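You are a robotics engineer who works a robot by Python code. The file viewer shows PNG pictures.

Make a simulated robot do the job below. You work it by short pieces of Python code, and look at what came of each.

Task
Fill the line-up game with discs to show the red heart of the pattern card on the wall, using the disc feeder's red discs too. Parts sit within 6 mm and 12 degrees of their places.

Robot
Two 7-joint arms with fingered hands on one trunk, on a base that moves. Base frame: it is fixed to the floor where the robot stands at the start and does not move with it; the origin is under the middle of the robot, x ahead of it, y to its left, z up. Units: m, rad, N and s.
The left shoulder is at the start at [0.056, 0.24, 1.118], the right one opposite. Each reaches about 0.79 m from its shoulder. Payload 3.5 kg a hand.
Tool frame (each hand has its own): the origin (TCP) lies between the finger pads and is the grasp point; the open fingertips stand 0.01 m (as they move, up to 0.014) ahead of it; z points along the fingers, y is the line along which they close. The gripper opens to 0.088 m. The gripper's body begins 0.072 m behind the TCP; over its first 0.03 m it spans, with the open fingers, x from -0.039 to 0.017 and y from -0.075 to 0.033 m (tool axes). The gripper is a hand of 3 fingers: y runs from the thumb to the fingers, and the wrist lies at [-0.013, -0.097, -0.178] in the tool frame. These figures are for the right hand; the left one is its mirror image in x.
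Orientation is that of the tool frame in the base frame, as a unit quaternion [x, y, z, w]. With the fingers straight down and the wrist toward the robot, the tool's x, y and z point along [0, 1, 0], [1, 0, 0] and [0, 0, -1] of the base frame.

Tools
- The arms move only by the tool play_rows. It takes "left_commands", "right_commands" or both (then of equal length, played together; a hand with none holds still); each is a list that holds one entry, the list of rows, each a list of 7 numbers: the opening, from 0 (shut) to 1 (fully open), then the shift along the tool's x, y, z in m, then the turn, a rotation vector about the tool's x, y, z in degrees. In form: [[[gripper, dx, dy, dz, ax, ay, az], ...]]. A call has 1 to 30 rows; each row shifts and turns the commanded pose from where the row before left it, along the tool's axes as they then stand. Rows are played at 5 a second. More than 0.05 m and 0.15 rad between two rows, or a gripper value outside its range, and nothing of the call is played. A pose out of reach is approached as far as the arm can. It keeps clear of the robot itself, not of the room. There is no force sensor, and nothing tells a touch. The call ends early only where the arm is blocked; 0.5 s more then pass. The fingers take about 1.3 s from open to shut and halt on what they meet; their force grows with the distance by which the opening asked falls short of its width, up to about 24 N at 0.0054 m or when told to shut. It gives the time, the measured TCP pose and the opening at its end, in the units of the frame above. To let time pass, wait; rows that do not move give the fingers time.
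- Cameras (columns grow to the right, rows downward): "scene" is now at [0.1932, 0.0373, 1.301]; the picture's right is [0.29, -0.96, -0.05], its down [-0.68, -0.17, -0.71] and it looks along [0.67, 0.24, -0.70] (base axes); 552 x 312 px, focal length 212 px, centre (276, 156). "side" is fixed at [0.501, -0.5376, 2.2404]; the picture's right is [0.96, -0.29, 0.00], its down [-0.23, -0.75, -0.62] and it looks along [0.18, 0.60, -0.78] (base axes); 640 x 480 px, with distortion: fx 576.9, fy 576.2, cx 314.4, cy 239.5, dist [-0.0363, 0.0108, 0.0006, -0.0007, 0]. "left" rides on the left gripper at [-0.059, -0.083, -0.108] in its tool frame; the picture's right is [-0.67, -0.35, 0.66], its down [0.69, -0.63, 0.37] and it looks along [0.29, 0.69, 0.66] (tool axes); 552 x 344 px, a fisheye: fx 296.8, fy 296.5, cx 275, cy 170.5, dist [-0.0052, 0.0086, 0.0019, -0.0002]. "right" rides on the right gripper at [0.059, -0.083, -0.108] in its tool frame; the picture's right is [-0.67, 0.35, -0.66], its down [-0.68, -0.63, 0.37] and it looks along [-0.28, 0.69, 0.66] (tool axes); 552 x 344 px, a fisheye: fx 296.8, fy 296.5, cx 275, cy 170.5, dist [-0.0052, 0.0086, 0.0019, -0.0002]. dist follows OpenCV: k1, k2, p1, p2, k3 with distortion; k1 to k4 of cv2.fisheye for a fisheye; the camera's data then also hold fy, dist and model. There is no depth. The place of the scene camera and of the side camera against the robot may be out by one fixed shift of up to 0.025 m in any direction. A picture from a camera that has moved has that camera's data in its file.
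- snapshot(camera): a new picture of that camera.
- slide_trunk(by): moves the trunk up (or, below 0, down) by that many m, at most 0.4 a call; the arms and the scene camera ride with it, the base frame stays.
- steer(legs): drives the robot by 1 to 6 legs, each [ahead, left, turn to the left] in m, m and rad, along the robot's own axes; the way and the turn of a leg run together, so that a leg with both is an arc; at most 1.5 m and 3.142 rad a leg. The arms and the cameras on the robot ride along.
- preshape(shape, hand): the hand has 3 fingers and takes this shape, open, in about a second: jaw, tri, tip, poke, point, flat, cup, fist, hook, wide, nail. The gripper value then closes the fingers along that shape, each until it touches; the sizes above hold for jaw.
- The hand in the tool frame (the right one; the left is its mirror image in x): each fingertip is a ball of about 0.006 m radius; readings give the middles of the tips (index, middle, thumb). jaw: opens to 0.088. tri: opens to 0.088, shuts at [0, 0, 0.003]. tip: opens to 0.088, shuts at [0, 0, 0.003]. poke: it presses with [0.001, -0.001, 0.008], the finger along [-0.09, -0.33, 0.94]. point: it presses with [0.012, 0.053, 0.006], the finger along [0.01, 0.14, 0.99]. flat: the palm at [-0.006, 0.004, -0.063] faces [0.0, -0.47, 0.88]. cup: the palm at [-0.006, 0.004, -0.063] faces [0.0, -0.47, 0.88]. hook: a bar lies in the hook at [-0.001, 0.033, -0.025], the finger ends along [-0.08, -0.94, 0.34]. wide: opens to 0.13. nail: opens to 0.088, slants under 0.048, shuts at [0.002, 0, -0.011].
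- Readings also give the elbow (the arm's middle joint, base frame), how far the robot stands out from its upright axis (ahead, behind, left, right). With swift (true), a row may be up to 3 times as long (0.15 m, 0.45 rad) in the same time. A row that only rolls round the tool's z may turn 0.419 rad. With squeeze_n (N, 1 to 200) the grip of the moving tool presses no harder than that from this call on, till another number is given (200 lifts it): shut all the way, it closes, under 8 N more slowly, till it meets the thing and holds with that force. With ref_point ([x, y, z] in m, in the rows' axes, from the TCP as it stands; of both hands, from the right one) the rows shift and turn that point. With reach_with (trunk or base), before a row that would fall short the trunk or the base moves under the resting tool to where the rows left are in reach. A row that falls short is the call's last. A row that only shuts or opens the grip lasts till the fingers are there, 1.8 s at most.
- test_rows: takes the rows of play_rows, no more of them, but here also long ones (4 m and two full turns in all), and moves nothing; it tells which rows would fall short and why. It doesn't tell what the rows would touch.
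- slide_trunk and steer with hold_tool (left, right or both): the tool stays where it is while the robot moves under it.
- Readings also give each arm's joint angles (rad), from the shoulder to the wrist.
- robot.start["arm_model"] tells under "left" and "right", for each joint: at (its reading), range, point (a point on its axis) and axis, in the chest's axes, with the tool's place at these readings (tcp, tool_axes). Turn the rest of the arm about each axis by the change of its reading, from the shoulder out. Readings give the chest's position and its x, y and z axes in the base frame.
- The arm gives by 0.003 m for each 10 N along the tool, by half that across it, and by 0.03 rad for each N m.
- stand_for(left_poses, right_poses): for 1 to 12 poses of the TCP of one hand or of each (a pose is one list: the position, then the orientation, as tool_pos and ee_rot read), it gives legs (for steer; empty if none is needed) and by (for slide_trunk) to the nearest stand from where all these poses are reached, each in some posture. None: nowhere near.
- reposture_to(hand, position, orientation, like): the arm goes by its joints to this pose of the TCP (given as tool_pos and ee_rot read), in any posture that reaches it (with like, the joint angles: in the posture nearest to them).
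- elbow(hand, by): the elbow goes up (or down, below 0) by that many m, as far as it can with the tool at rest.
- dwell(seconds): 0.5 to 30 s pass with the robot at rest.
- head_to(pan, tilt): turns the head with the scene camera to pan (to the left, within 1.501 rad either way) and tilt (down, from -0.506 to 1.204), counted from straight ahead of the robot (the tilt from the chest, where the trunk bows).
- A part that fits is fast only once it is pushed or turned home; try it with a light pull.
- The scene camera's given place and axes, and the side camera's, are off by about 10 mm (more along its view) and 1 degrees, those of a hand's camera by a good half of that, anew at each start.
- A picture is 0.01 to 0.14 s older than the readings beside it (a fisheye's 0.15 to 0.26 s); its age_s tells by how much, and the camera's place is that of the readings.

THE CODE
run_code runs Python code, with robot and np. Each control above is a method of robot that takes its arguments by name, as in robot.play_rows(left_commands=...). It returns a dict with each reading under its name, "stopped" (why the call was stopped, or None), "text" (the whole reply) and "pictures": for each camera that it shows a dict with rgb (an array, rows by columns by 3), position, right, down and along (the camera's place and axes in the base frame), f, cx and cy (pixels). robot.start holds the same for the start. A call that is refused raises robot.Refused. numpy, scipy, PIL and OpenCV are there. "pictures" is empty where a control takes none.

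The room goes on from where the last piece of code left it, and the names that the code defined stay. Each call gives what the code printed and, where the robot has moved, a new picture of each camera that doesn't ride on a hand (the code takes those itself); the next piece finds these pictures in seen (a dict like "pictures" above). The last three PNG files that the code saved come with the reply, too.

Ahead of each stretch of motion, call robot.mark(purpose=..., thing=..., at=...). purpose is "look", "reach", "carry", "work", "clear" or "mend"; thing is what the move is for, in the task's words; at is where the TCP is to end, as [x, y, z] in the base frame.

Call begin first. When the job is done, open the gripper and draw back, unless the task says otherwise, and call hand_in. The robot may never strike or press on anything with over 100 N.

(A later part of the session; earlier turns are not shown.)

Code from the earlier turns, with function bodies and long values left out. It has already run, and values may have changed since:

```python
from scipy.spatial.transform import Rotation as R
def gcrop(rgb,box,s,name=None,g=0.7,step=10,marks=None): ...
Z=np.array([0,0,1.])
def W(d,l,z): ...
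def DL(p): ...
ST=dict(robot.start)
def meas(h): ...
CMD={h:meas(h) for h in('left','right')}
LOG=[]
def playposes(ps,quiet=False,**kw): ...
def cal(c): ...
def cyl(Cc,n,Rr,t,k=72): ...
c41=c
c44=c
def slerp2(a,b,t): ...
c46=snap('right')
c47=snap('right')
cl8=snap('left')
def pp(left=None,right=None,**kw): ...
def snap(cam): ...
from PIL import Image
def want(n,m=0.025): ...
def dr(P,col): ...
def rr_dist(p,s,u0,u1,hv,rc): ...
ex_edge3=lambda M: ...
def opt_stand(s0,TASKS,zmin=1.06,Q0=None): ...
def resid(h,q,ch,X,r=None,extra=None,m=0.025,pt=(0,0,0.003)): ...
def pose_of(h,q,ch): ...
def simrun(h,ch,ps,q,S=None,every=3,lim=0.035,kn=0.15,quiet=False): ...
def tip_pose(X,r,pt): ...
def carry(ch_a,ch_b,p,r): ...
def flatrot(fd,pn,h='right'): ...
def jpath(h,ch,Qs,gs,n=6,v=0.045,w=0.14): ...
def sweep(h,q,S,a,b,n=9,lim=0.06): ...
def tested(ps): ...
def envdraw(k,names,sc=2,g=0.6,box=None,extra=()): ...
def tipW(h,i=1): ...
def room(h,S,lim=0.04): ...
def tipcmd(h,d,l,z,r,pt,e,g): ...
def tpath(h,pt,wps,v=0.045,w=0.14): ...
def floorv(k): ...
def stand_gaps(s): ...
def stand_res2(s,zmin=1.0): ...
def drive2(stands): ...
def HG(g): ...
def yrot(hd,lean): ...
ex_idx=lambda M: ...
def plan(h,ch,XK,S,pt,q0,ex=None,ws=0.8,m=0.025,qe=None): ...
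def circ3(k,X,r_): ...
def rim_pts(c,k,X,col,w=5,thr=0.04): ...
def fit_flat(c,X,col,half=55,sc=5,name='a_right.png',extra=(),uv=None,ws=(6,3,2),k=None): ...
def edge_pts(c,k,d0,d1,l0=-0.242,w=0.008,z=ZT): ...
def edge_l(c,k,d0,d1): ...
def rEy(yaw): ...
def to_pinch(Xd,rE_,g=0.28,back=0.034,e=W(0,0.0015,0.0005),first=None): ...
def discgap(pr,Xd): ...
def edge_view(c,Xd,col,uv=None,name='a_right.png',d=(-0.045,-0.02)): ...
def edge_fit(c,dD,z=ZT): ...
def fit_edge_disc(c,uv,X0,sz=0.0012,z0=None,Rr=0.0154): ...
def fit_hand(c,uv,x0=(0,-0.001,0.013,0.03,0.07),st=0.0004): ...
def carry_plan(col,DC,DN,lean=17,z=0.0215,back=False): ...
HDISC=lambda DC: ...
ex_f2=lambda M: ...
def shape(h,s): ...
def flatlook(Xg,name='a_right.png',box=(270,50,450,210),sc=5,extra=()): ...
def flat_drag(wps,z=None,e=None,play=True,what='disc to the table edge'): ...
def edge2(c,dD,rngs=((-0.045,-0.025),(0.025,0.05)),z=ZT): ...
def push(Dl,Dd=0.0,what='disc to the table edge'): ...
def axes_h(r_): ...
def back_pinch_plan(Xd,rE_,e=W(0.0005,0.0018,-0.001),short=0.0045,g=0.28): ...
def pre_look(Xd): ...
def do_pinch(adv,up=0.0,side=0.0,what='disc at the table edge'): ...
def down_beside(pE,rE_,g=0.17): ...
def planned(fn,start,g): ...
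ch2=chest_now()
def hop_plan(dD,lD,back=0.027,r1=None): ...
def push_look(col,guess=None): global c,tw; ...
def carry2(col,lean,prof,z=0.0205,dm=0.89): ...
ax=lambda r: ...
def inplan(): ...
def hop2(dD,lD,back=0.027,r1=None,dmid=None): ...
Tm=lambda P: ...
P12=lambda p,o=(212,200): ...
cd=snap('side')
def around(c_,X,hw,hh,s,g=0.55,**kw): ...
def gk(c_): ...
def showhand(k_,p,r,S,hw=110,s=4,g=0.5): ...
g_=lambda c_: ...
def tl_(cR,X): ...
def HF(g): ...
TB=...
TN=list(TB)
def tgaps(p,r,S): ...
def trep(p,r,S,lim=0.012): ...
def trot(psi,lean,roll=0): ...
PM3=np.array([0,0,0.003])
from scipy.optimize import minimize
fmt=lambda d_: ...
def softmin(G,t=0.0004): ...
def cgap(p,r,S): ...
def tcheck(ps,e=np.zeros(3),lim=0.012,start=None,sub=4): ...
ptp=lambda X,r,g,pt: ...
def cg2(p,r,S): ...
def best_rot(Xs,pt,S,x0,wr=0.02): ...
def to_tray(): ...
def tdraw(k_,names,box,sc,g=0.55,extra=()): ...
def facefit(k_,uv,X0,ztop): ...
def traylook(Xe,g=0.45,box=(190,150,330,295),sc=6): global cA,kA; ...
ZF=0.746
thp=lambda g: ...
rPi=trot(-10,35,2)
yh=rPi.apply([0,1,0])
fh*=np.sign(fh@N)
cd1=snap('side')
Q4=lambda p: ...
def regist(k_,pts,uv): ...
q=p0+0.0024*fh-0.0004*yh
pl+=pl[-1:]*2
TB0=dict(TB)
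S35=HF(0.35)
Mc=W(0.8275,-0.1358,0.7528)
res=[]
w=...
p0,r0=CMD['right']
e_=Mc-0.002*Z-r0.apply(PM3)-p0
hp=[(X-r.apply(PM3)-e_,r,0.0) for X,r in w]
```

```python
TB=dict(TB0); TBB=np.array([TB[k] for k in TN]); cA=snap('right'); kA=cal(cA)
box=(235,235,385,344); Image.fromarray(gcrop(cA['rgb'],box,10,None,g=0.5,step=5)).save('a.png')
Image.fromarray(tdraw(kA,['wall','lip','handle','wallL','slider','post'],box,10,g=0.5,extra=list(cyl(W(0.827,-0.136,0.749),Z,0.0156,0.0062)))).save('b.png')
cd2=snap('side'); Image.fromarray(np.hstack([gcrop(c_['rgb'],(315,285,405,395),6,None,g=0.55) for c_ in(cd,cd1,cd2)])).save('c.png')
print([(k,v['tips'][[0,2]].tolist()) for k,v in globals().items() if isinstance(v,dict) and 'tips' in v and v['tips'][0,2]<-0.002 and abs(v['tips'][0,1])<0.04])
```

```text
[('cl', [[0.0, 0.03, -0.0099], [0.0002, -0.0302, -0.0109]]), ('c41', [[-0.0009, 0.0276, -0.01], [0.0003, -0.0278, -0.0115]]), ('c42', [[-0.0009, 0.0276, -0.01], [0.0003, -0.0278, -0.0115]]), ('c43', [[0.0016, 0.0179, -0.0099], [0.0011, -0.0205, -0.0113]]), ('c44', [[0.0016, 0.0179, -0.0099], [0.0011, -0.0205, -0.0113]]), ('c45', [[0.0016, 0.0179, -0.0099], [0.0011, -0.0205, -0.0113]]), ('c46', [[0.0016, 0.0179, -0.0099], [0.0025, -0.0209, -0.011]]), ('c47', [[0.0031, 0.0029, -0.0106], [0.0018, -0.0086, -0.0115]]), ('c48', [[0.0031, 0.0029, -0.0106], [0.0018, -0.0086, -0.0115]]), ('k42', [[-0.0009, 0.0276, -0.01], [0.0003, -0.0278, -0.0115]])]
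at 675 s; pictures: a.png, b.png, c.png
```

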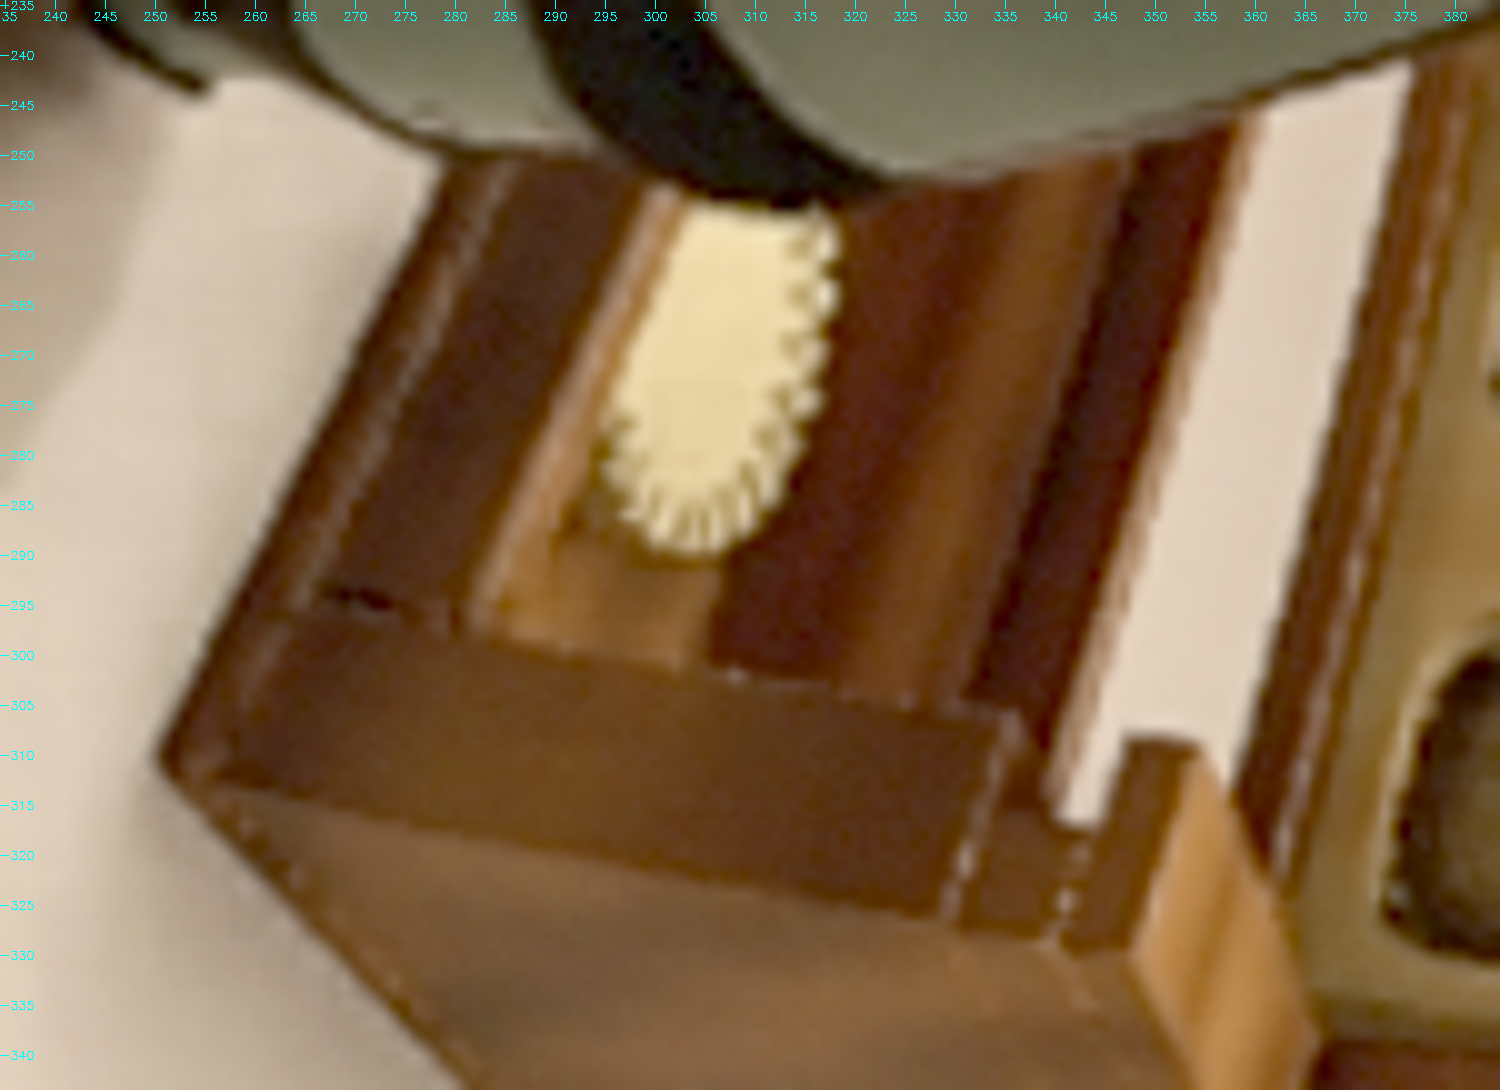

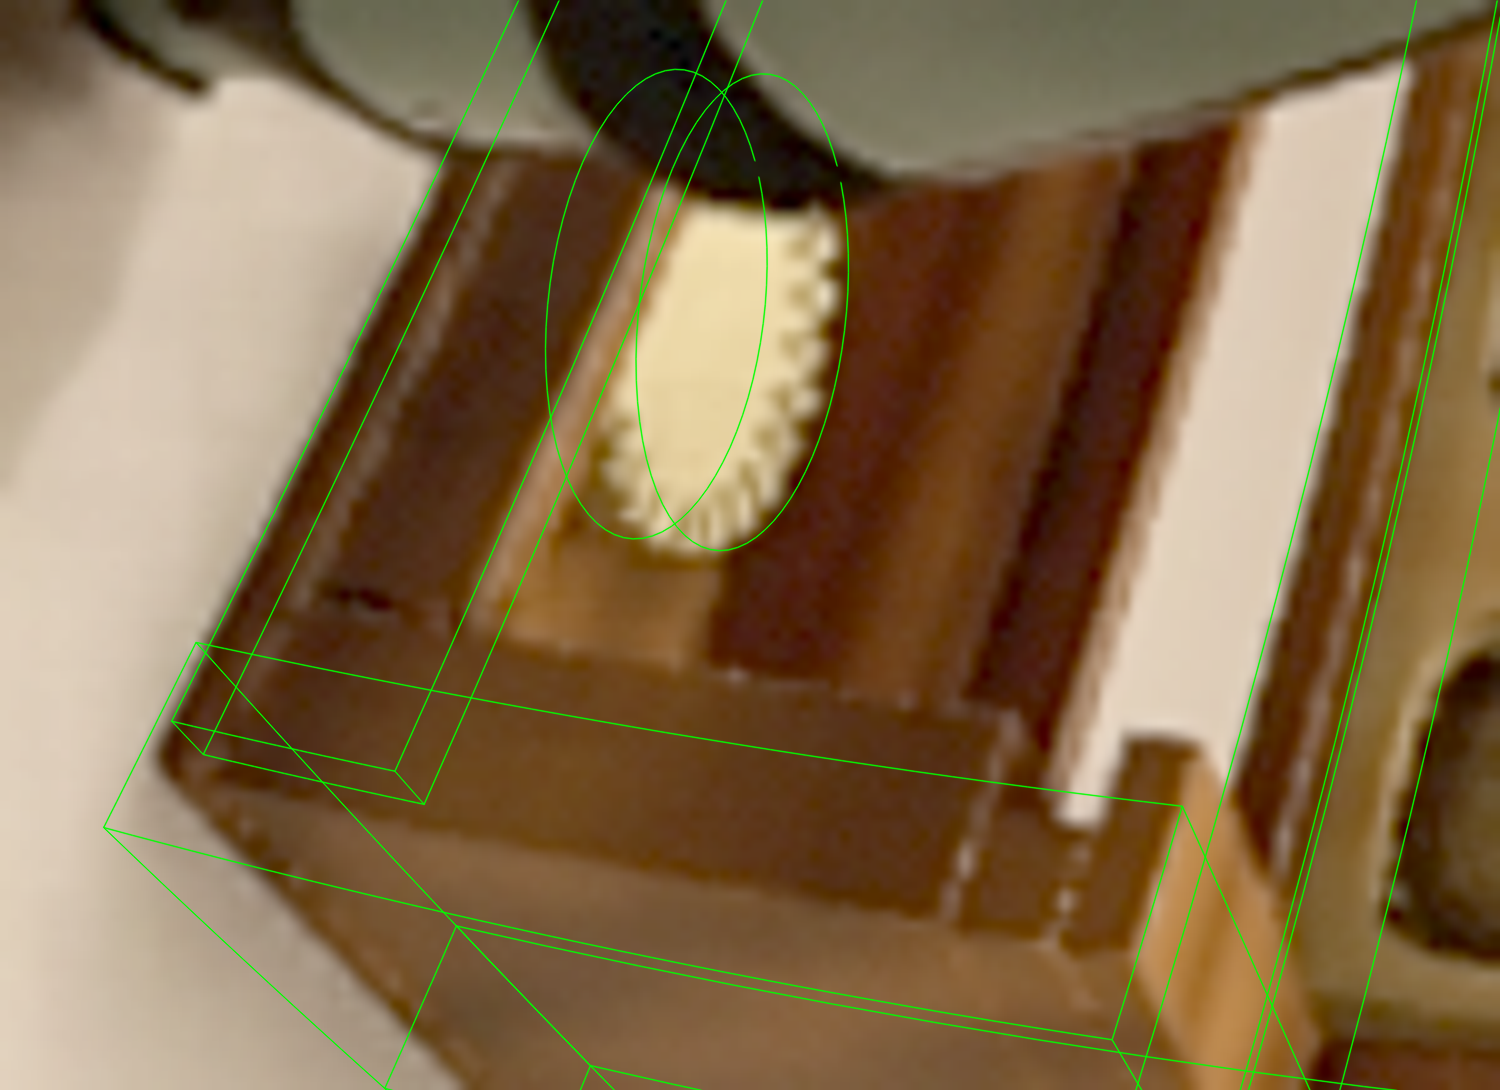

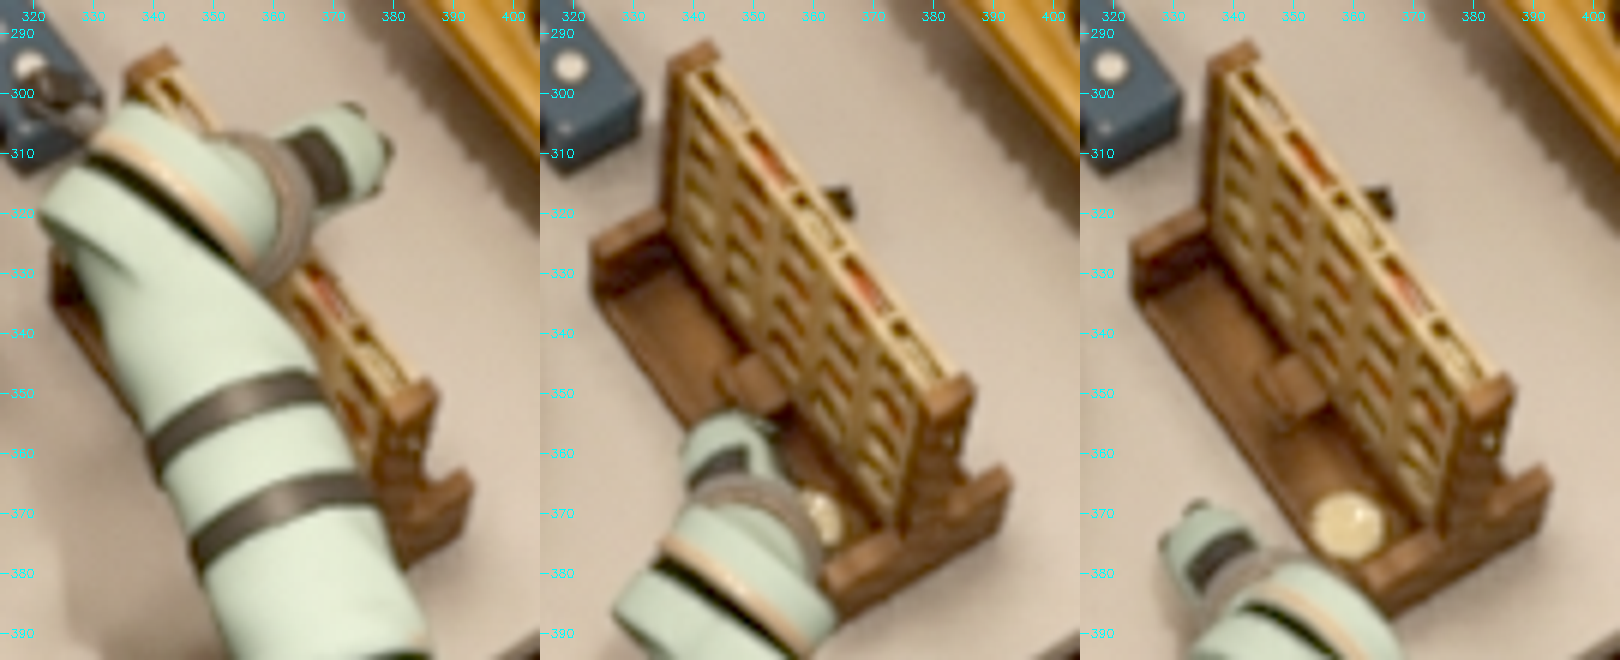

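```python
box=(215,120,385,310)
Image.fromarray(np.hstack([gcrop(c_['rgb'],box,5,None,g=0.5,step=10) for c_ in(c41,c44)])).save('a.png')
Image.fromarray(np.hstack([gcrop(c_['rgb'],box,5,None,g=0.5,step=10) for c_ in(c46,c47)])).save('b.png')
Image.fromarray(np.hstack([gcrop(cl8['rgb'],(315,120,425,205),10,None,g=0.4,step=10)])).save('c.png')
```

```text
at 675 s; pictures: a.png, b.png, c.png
```

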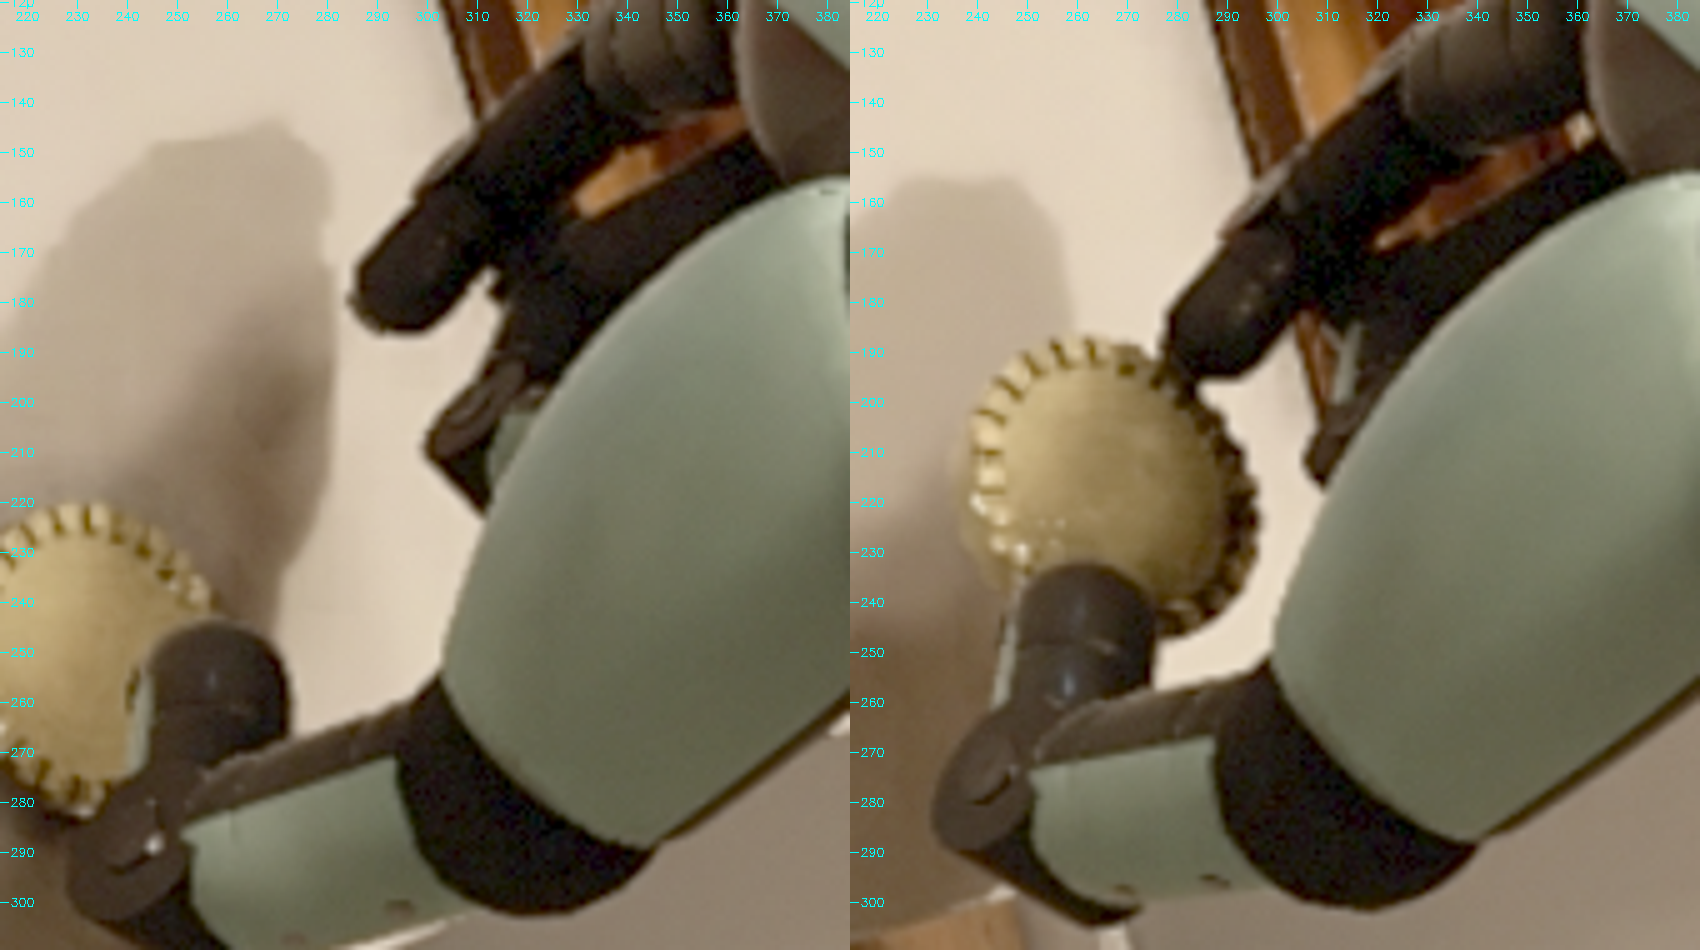

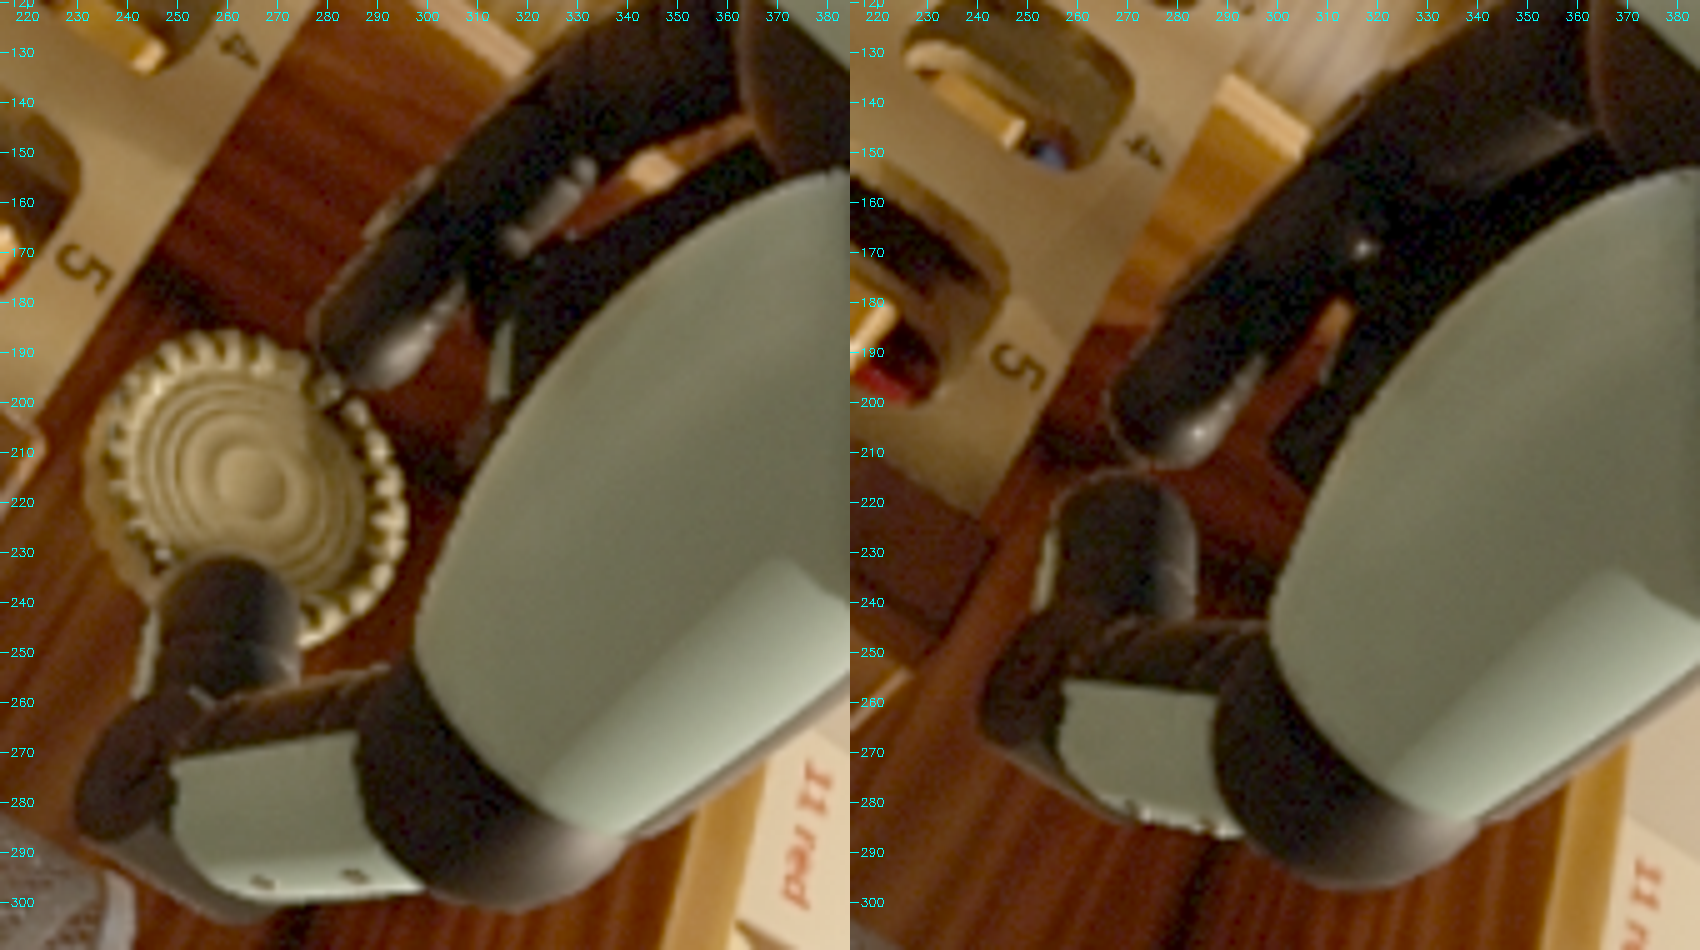

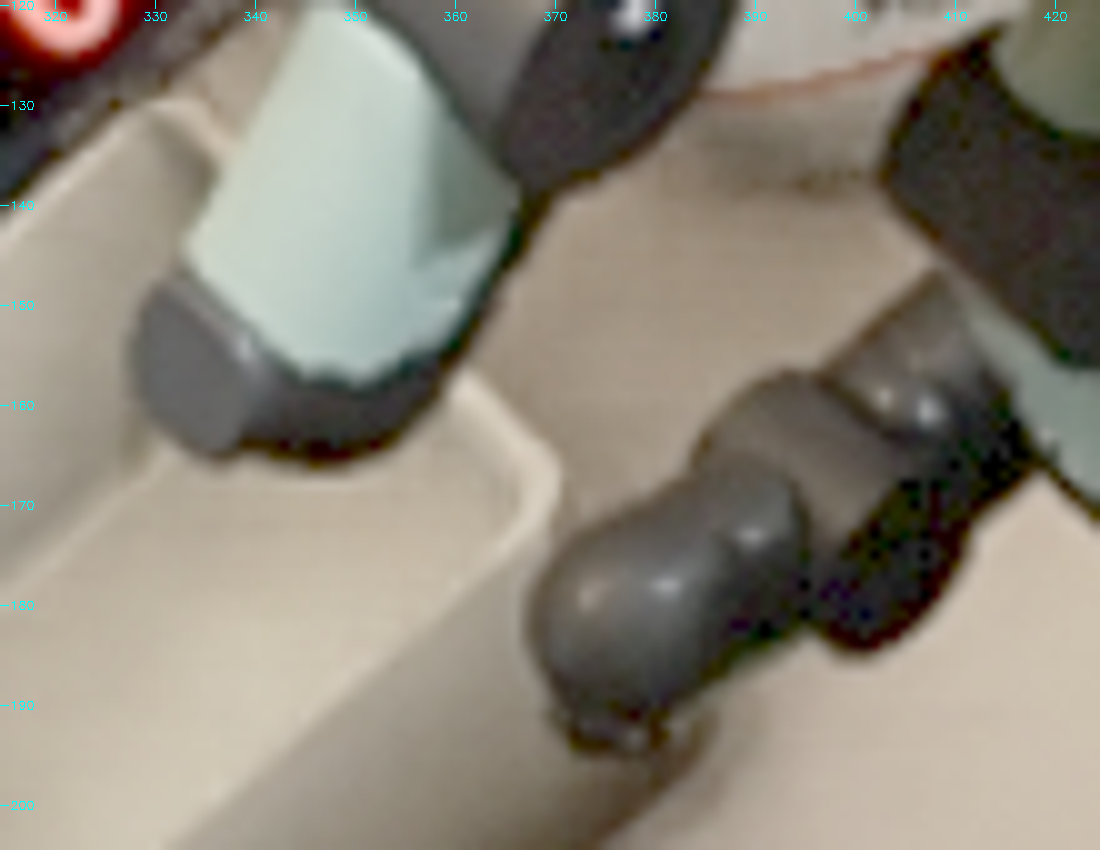

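```python
import re
print(len(LOG)); print(LOG[-3][:1500])
```

```text
303
clock: 672.5
left_tool_pos: [0.1223, 0.4527, 0.976]
left_ee_rot: [-0.22, 0.93, -0.252, 0.152]
left_opening: 0.0
left_shape: flat
left_fingertips: [[-0.0096, 0.0804, -0.0204], [0.0088, 0.0891, -0.0172], [-0.0345, 0.0479, -0.0401]]
left_joint angles: [0.494, 1.967, -0.384, 2.082, 2.192, -1.382, 2.04]
left_elbow: [-0.1655, 0.2879, 1.2314]
right_tool_pos: [0.8319, 0.0869, 0.7558]
right_ee_rot: [-0.047, 0.953, -0.002, 0.3]
right_opening: 0.024
right_shape: tip
right_fingertips: [[0.0002, 0.0204, 0.0043], [-0.0067, -0.0034, -0.0401], [-0.0005, -0.0187, 0.0027]]
right_joint angles: [0.337, 1.229, -0.572, 1.805, 0.66, -0.709, 0.199]
right_elbow: [0.6947, -0.2804, 1.007]
right joints allow a turn about the tool's z of: [2.618, -4.887]
trunk travel left (down, up): [-0.202, 0.253]
robot x, y, heading: [0.1993, -0.1, 0.957]
stands out: [0.542, 0.252, 0.594, 0.584]
chest position: [0.2124, -0.0774, 1.1234]
chest axes: [[0.5675, 0.8057, -0.1697], [-0.8176, 0.5758, -0.0004], [0.0974, 0.139, 0.9855]]
head pan, tilt: [-0.621, 0.55]
at 675 s; pictures: none, as the robot has not moved
```

```python
import ast
def pl_(t):
    d_={}
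    for ln in t.split('\n'):
        if ': ' in ln:
            k,v=ln.split(': ',1)
            try: d_[k]=ast.literal_eval(v)
            except Exception: d_[k]=v
    return d_
LL=[pl_(t) for t in LOG]; last=-9
for h in('left','right'):
  for i,d_ in enumerate(LL):
    try: t=np.array(d_[h+'_fingertips']); gap=t[0,1]-t[2,1]
    except Exception: continue
    prev=LL[i-1]; tp=np.array(prev.get(h+'_fingertips',np.zeros((3,3)))); gp=tp[0,1]-tp[2,1]
    if d_.get(h+'_shape') in('tip','nail') and (0.03<gap<0.0425 or 0.03<gp<0.0425) and (min(d_[h+'_tool_pos'][2],prev[h+'_tool_pos'][2])<0.765) and (h=='left' or gap>0.0375 or gp>0.0375):
        z=R.from_quat(d_[h+'_ee_rot']).apply([0,0,1]); 
        if z[2]>-0.6: continue
        if i-last>1: print()
        last=i; print(h[0],i,d_['clock'],d_[h+'_shape'],'z',d_[h+'_tool_pos'][2],'tilt',round(np.degrees(np.arccos(-z[2]))),'gap',round(gap*1000,1),(t[[0,2]]*1000).round(1).tolist())
```

```text
l 38 90.9 tip z 0.7629 tilt 0 gap 40.6 [[0.1, 20.1, 3.0], [-0.2, -20.5, 3.5]]
l 39 96.4 tip z 0.8652 tilt 16 gap 40.6 [[0.1, 20.1, 3.0], [-0.2, -20.5, 3.5]]

l 45 108.6 tip z 0.7538 tilt 3 gap 40.5 [[-0.9, 20.4, 3.1], [0.9, -20.1, 1.4]]
l 46 110.5 tip z 0.7533 tilt 3 gap 38.8 [[-0.9, 20.1, 3.1], [-0.2, -18.7, 2.3]]
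l 47 112.6 tip z 0.7846 tilt 3 gap 40.0 [[-1.0, 20.4, 2.6], [0.1, -19.6, 3.4]]

l 52 125.1 tip z 0.7615 tilt 0 gap 39.8 [[0.1, 20.1, 3.4], [0.4, -19.7, 3.6]]
l 53 128.4 tip z 0.8668 tilt 16 gap 40.9 [[0.4, 19.8, 4.3], [0.3, -21.1, 3.0]]

l 61 147.3 tip z 0.7542 tilt 0 gap 40.1 [[-1.4, 18.0, 1.6], [-0.3, -22.1, 2.1]]
l 62 150.2 tip z 0.8652 tilt 16 gap 40.3 [[-0.1, 18.5, 2.8], [-0.2, -21.8, 3.2]]

l 70 170.2 tip z 0.7585 tilt 10 gap 42.5 [[0.2, 21.2, 3.6], [-0.4, -21.3, 1.8]]
l 71 171.6 tip z 0.7542 tilt 18 gap 20.6 [[-0.7, 11.5, 2.5], [-1.3, -9.1, 0.4]]

l 75 179.9 tip z 0.7529 tilt 0 gap 39.3 [[-0.8, 18.6, 2.7], [-0.1, -20.7, 2.7]]
l 76 183.5 tip z 0.864 tilt 16 gap 10.2 [[-0.8, 3.1, 4.0], [-0.1, -7.1, 2.3]]

l 80 189.4 tip z 0.8673 tilt 16 gap 40.5 [[1.1, 20.8, 4.2], [0.6, -19.7, 3.0]]

l 90 209.7 tip z 0.864 tilt 16 gap 35.2 [[0.2, 16.5, 2.9], [0.5, -18.7, 2.5]]

l 104 232.1 tip z 0.7544 tilt 0 gap 39.8 [[0.9, 20.8, 3.3], [-0.6, -19.0, 2.2]]
l 105 235.2 tip z 0.8656 tilt 16 gap 10.2 [[-1.0, 3.4, 2.1], [-0.8, -6.8, 3.0]]

l 109 241.2 tip z 0.7633 tilt 23 gap 39.9 [[-0.2, 20.0, 2.8], [0.0, -19.9, 2.5]]
l 110 244.6 tip z 0.862 tilt 15 gap 41.8 [[0.2, 20.8, 4.1], [0.1, -21.0, 1.4]]

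l 119 264.8 nail z 0.7396 tilt 0 gap 41.6 [[-2.1, 20.0, -11.3], [-1.4, -21.6, -11.7]]
l 120 268.0 nail z 0.8531 tilt 16 gap 39.7 [[-0.9, 19.3, -10.6], [-2.6, -20.4, -11.0]]

l 128 284.3 nail z 0.7347 tilt 1 gap 41.4 [[-1.3, 19.3, -11.1], [-1.7, -22.1, -12.1]]
l 129 288.5 nail z 0.8527 tilt 16 gap 7.6 [[-4.7, 1.6, -10.5], [-1.8, -6.0, -11.4]]

l 135 301.6 tip z 0.8663 tilt 16 gap 34.2 [[-0.3, 11.1, 4.1], [-0.2, -23.1, 3.1]]

l 148 324.9 tip z 0.7547 tilt 5 gap 40.4 [[0.5, 19.1, 2.4], [-0.2, -21.3, 3.5]]
l 149 325.6 tip z 0.7542 tilt 5 gap 40.7 [[0.5, 19.1, 2.4], [0.3, -21.6, 1.5]]
l 150 329.3 tip z 0.866 tilt 16 gap 41.5 [[-0.1, 20.3, 4.5], [0.0, -21.2, 3.3]]

l 158 344.6 tip z 0.7544 tilt 5 gap 40.6 [[1.1, 20.2, 3.8], [0.3, -20.4, 1.3]]
l 159 345.4 tip z 0.7539 tilt 5 gap 41.3 [[0.4, 19.3, 2.9], [1.1, -22.0, 2.1]]
l 160 349.1 tip z 0.8653 tilt 16 gap 16.4 [[-0.8, 8.8, 2.6], [0.6, -7.6, 2.0]]

l 164 356.3 tip z 0.751 tilt 0 gap 41.8 [[1.3, 23.0, 3.2], [0.0, -18.8, 3.4]]
l 165 357.0 tip z 0.7493 tilt 0 gap 38.7 [[0.1, 19.5, 4.3], [-0.3, -19.2, 2.5]]
l 166 359.8 tip z 0.8276 tilt 16 gap 40.7 [[0.9, 19.7, 3.3], [0.3, -21.0, 2.5]]

l 178 383.6 tip z 0.7548 tilt 0 gap 39.5 [[0.3, 19.4, 3.1], [-0.3, -20.1, 2.1]]
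l 179 384.3 tip z 0.7534 tilt 0 gap 41.6 [[0.3, 19.4, 3.1], [-0.4, -22.2, 2.0]]
l 180 387.8 tip z 0.8309 tilt 15 gap 42.0 [[0.1, 20.2, 3.1], [-0.6, -21.8, 3.3]]

l 188 404.7 tip z 0.7544 tilt 0 gap 41.7 [[0.8, 21.8, 4.2], [0.1, -19.9, 2.7]]
l 189 405.4 tip z 0.7528 tilt 0 gap 40.5 [[0.3, 21.1, 3.6], [-0.4, -19.4, 1.7]]
l 190 408.1 tip z 0.8328 tilt 16 gap 42.9 [[0.2, 21.7, 3.4], [-1.7, -21.2, 2.9]]

l 202 432.3 tip z 0.7545 tilt 0 gap 41.9 [[0.8, 21.6, 3.4], [-0.6, -20.3, 2.2]]
l 203 433.0 tip z 0.7529 tilt 0 gap 41.4 [[0.1, 19.1, 3.4], [0.4, -22.3, 2.1]]
l 204 436.1 tip z 0.832 tilt 16 gap 43.8 [[0.6, 21.3, 3.6], [0.0, -22.5, 2.6]]

l 214 456.2 tip z 0.7538 tilt 0 gap 40.1 [[0.5, 18.8, 3.7], [0.2, -21.3, 3.0]]
l 215 456.9 tip z 0.7536 tilt 0 gap 40.5 [[0.4, 19.0, 3.1], [-0.3, -21.5, 1.2]]
l 216 460.5 tip z 0.8345 tilt 15 gap 42.1 [[0.2, 20.3, 3.5], [0.6, -21.8, 2.8]]
r 30 71.0 nail z 0.7381 tilt 0 gap 38.4 [[1.6, 17.9, -9.9], [1.1, -20.5, -11.3]]
r 31 72.4 nail z 0.7864 tilt 0 gap 38.4 [[1.6, 17.9, -9.9], [1.1, -20.5, -11.3]]

r 300 672.5 tip z 0.7558 tilt 35 gap 39.1 [[0.2, 20.4, 4.3], [-0.5, -18.7, 2.7]]
r 301 673.2 tip z 0.755 tilt 35 gap 33.3 [[0.1, 17.2, 2.3], [-3.0, -16.1, 1.9]]
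at 675 s; pictures: none, as the robot has not moved
```

```python
HF0=HF
def HF(g):
    S=HF0(g); y=0.006+0.044*g; ring=[[x,-y-0.0078+0.004*np.cos(a),-0.013+0.004*np.sin(a),0.0015] for x in(-0.005,0.009) for a in np.arange(0,2*np.pi,np.pi/4)]
    S[1,3]=0.0068; S[14:17,3]=0.007; S[17,3]=0.0062; return np.vstack([S,ring])
for k_ in('wall','handle','tab','post','slider','grid','lip'):
    b=np.array(TB0[k_]); b[1]+=0.0027; b[0]+={'handle':0.001,'tab':0.001,'slider':0.0005,'grid':0.0005}.get(k_,0); TB[k_]=tuple(map(tuple,b))
TBB=np.array([TB[k] for k in TN]); S35=HF(0.354); ZTIP=ZF+0.0055
print('last try',fmt(trep(W(0.8279,-0.1358,ZTIP+0.0007)-rPi.apply(PM3),rPi,S35,0.008)))
def pm(x,lean,roll=1.5):
    r=trot(x[0]*3,lean,roll); p=W(x[1]/1000,x[2]/1000,ZTIP+0.0006)-r.apply(PM3); G=np.minimum(tgaps(p,r,S35),tgaps(p+W(-0.002,0,0.011),r,HF(0.33))); G[:,TN.index('lip')]-=0.0005; return softmin(G.min(0))
for lean in(16,20,24,28,32,36):
    res=[]
    for x0 in([-8,832,-136],[-4,830,-132]):
        so=minimize(lambda x:-1000*pm(x,lean),x0,method='Nelder-Mead',options=dict(xatol=0.05,fatol=0.01,initial_simplex=np.array(x0)+np.vstack([np.zeros(3),2*np.eye(3)]))); res.append((so.fun,*so.x))
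    m,psi,d,l=min(res); r=trot(psi*3,lean,1.5); print(lean,round(-m,1),round(psi*3),round(d,1),round(l,1),fmt(trep(W(d/1000,l/1000,ZTIP+0.0006)-r.apply(PM3),r,S35,0.008)))
```

```text
last try {'wall': (0.6, 19), 'lip': (2.1, 61), 'handle': (6.6, 9), 'tab': (7.3, 32)}
16 0.9 -17 827.3 -132.8 {'wall': (1.3, 21), 'lip': (2.0, 15), 'handle': (1.4, 11), 'tab': (1.8, 10), 'slider': (1.9, 33), 'grid': (6.7, 32)}
20 1.2 -16 828.2 -133.6 {'wall': (1.6, 21), 'lip': (2.3, 15), 'handle': (1.7, 11), 'tab': (2.3, 10), 'slider': (3.0, 33), 'grid': (7.9, 33)}
24 1.7 -18 829.8 -135.0 {'wall': (2.1, 21), 'lip': (2.6, 15), 'handle': (2.2, 11), 'tab': (2.9, 10), 'slider': (3.0, 33), 'grid': (7.9, 33)}
28 2.0 -19 831.4 -136.3 {'wall': (2.4, 20), 'lip': (3.1, 15), 'handle': (2.4, 11), 'tab': (3.1, 10), 'slider': (3.0, 33)}
32 1.9 -12 831.6 -133.1 {'wall': (2.3, 20), 'lip': (2.9, 61), 'handle': (2.3, 9), 'tab': (4.4, 9), 'slider': (7.8, 33)}
36 2.1 -9 832.5 -132.0 {'wall': (2.4, 20), 'lip': (3.2, 61), 'handle': (2.9, 9), 'tab': (3.6, 32)}
at 675 s; pictures: none, as the robot has not moved
```

```python
import inspect
c1=robot.snapshot(camera='scene')['pictures']['scene']; c2=robot.snapshot(camera='side')['pictures']['side']; c3=robot.snapshot(camera='right')['pictures']['right']
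from PIL import Image
Image.fromarray(c1['rgb']).resize((1104,624),Image.LANCZOS).save('a.png')
Image.fromarray(c2['rgb']).resize((1280,960),Image.LANCZOS).save('b.png')
Image.fromarray(c3['rgb']).resize((1104,688),Image.LANCZOS).save('c.png')
```

```text
at 675 s; pictures: a.png, b.png, c.png
```

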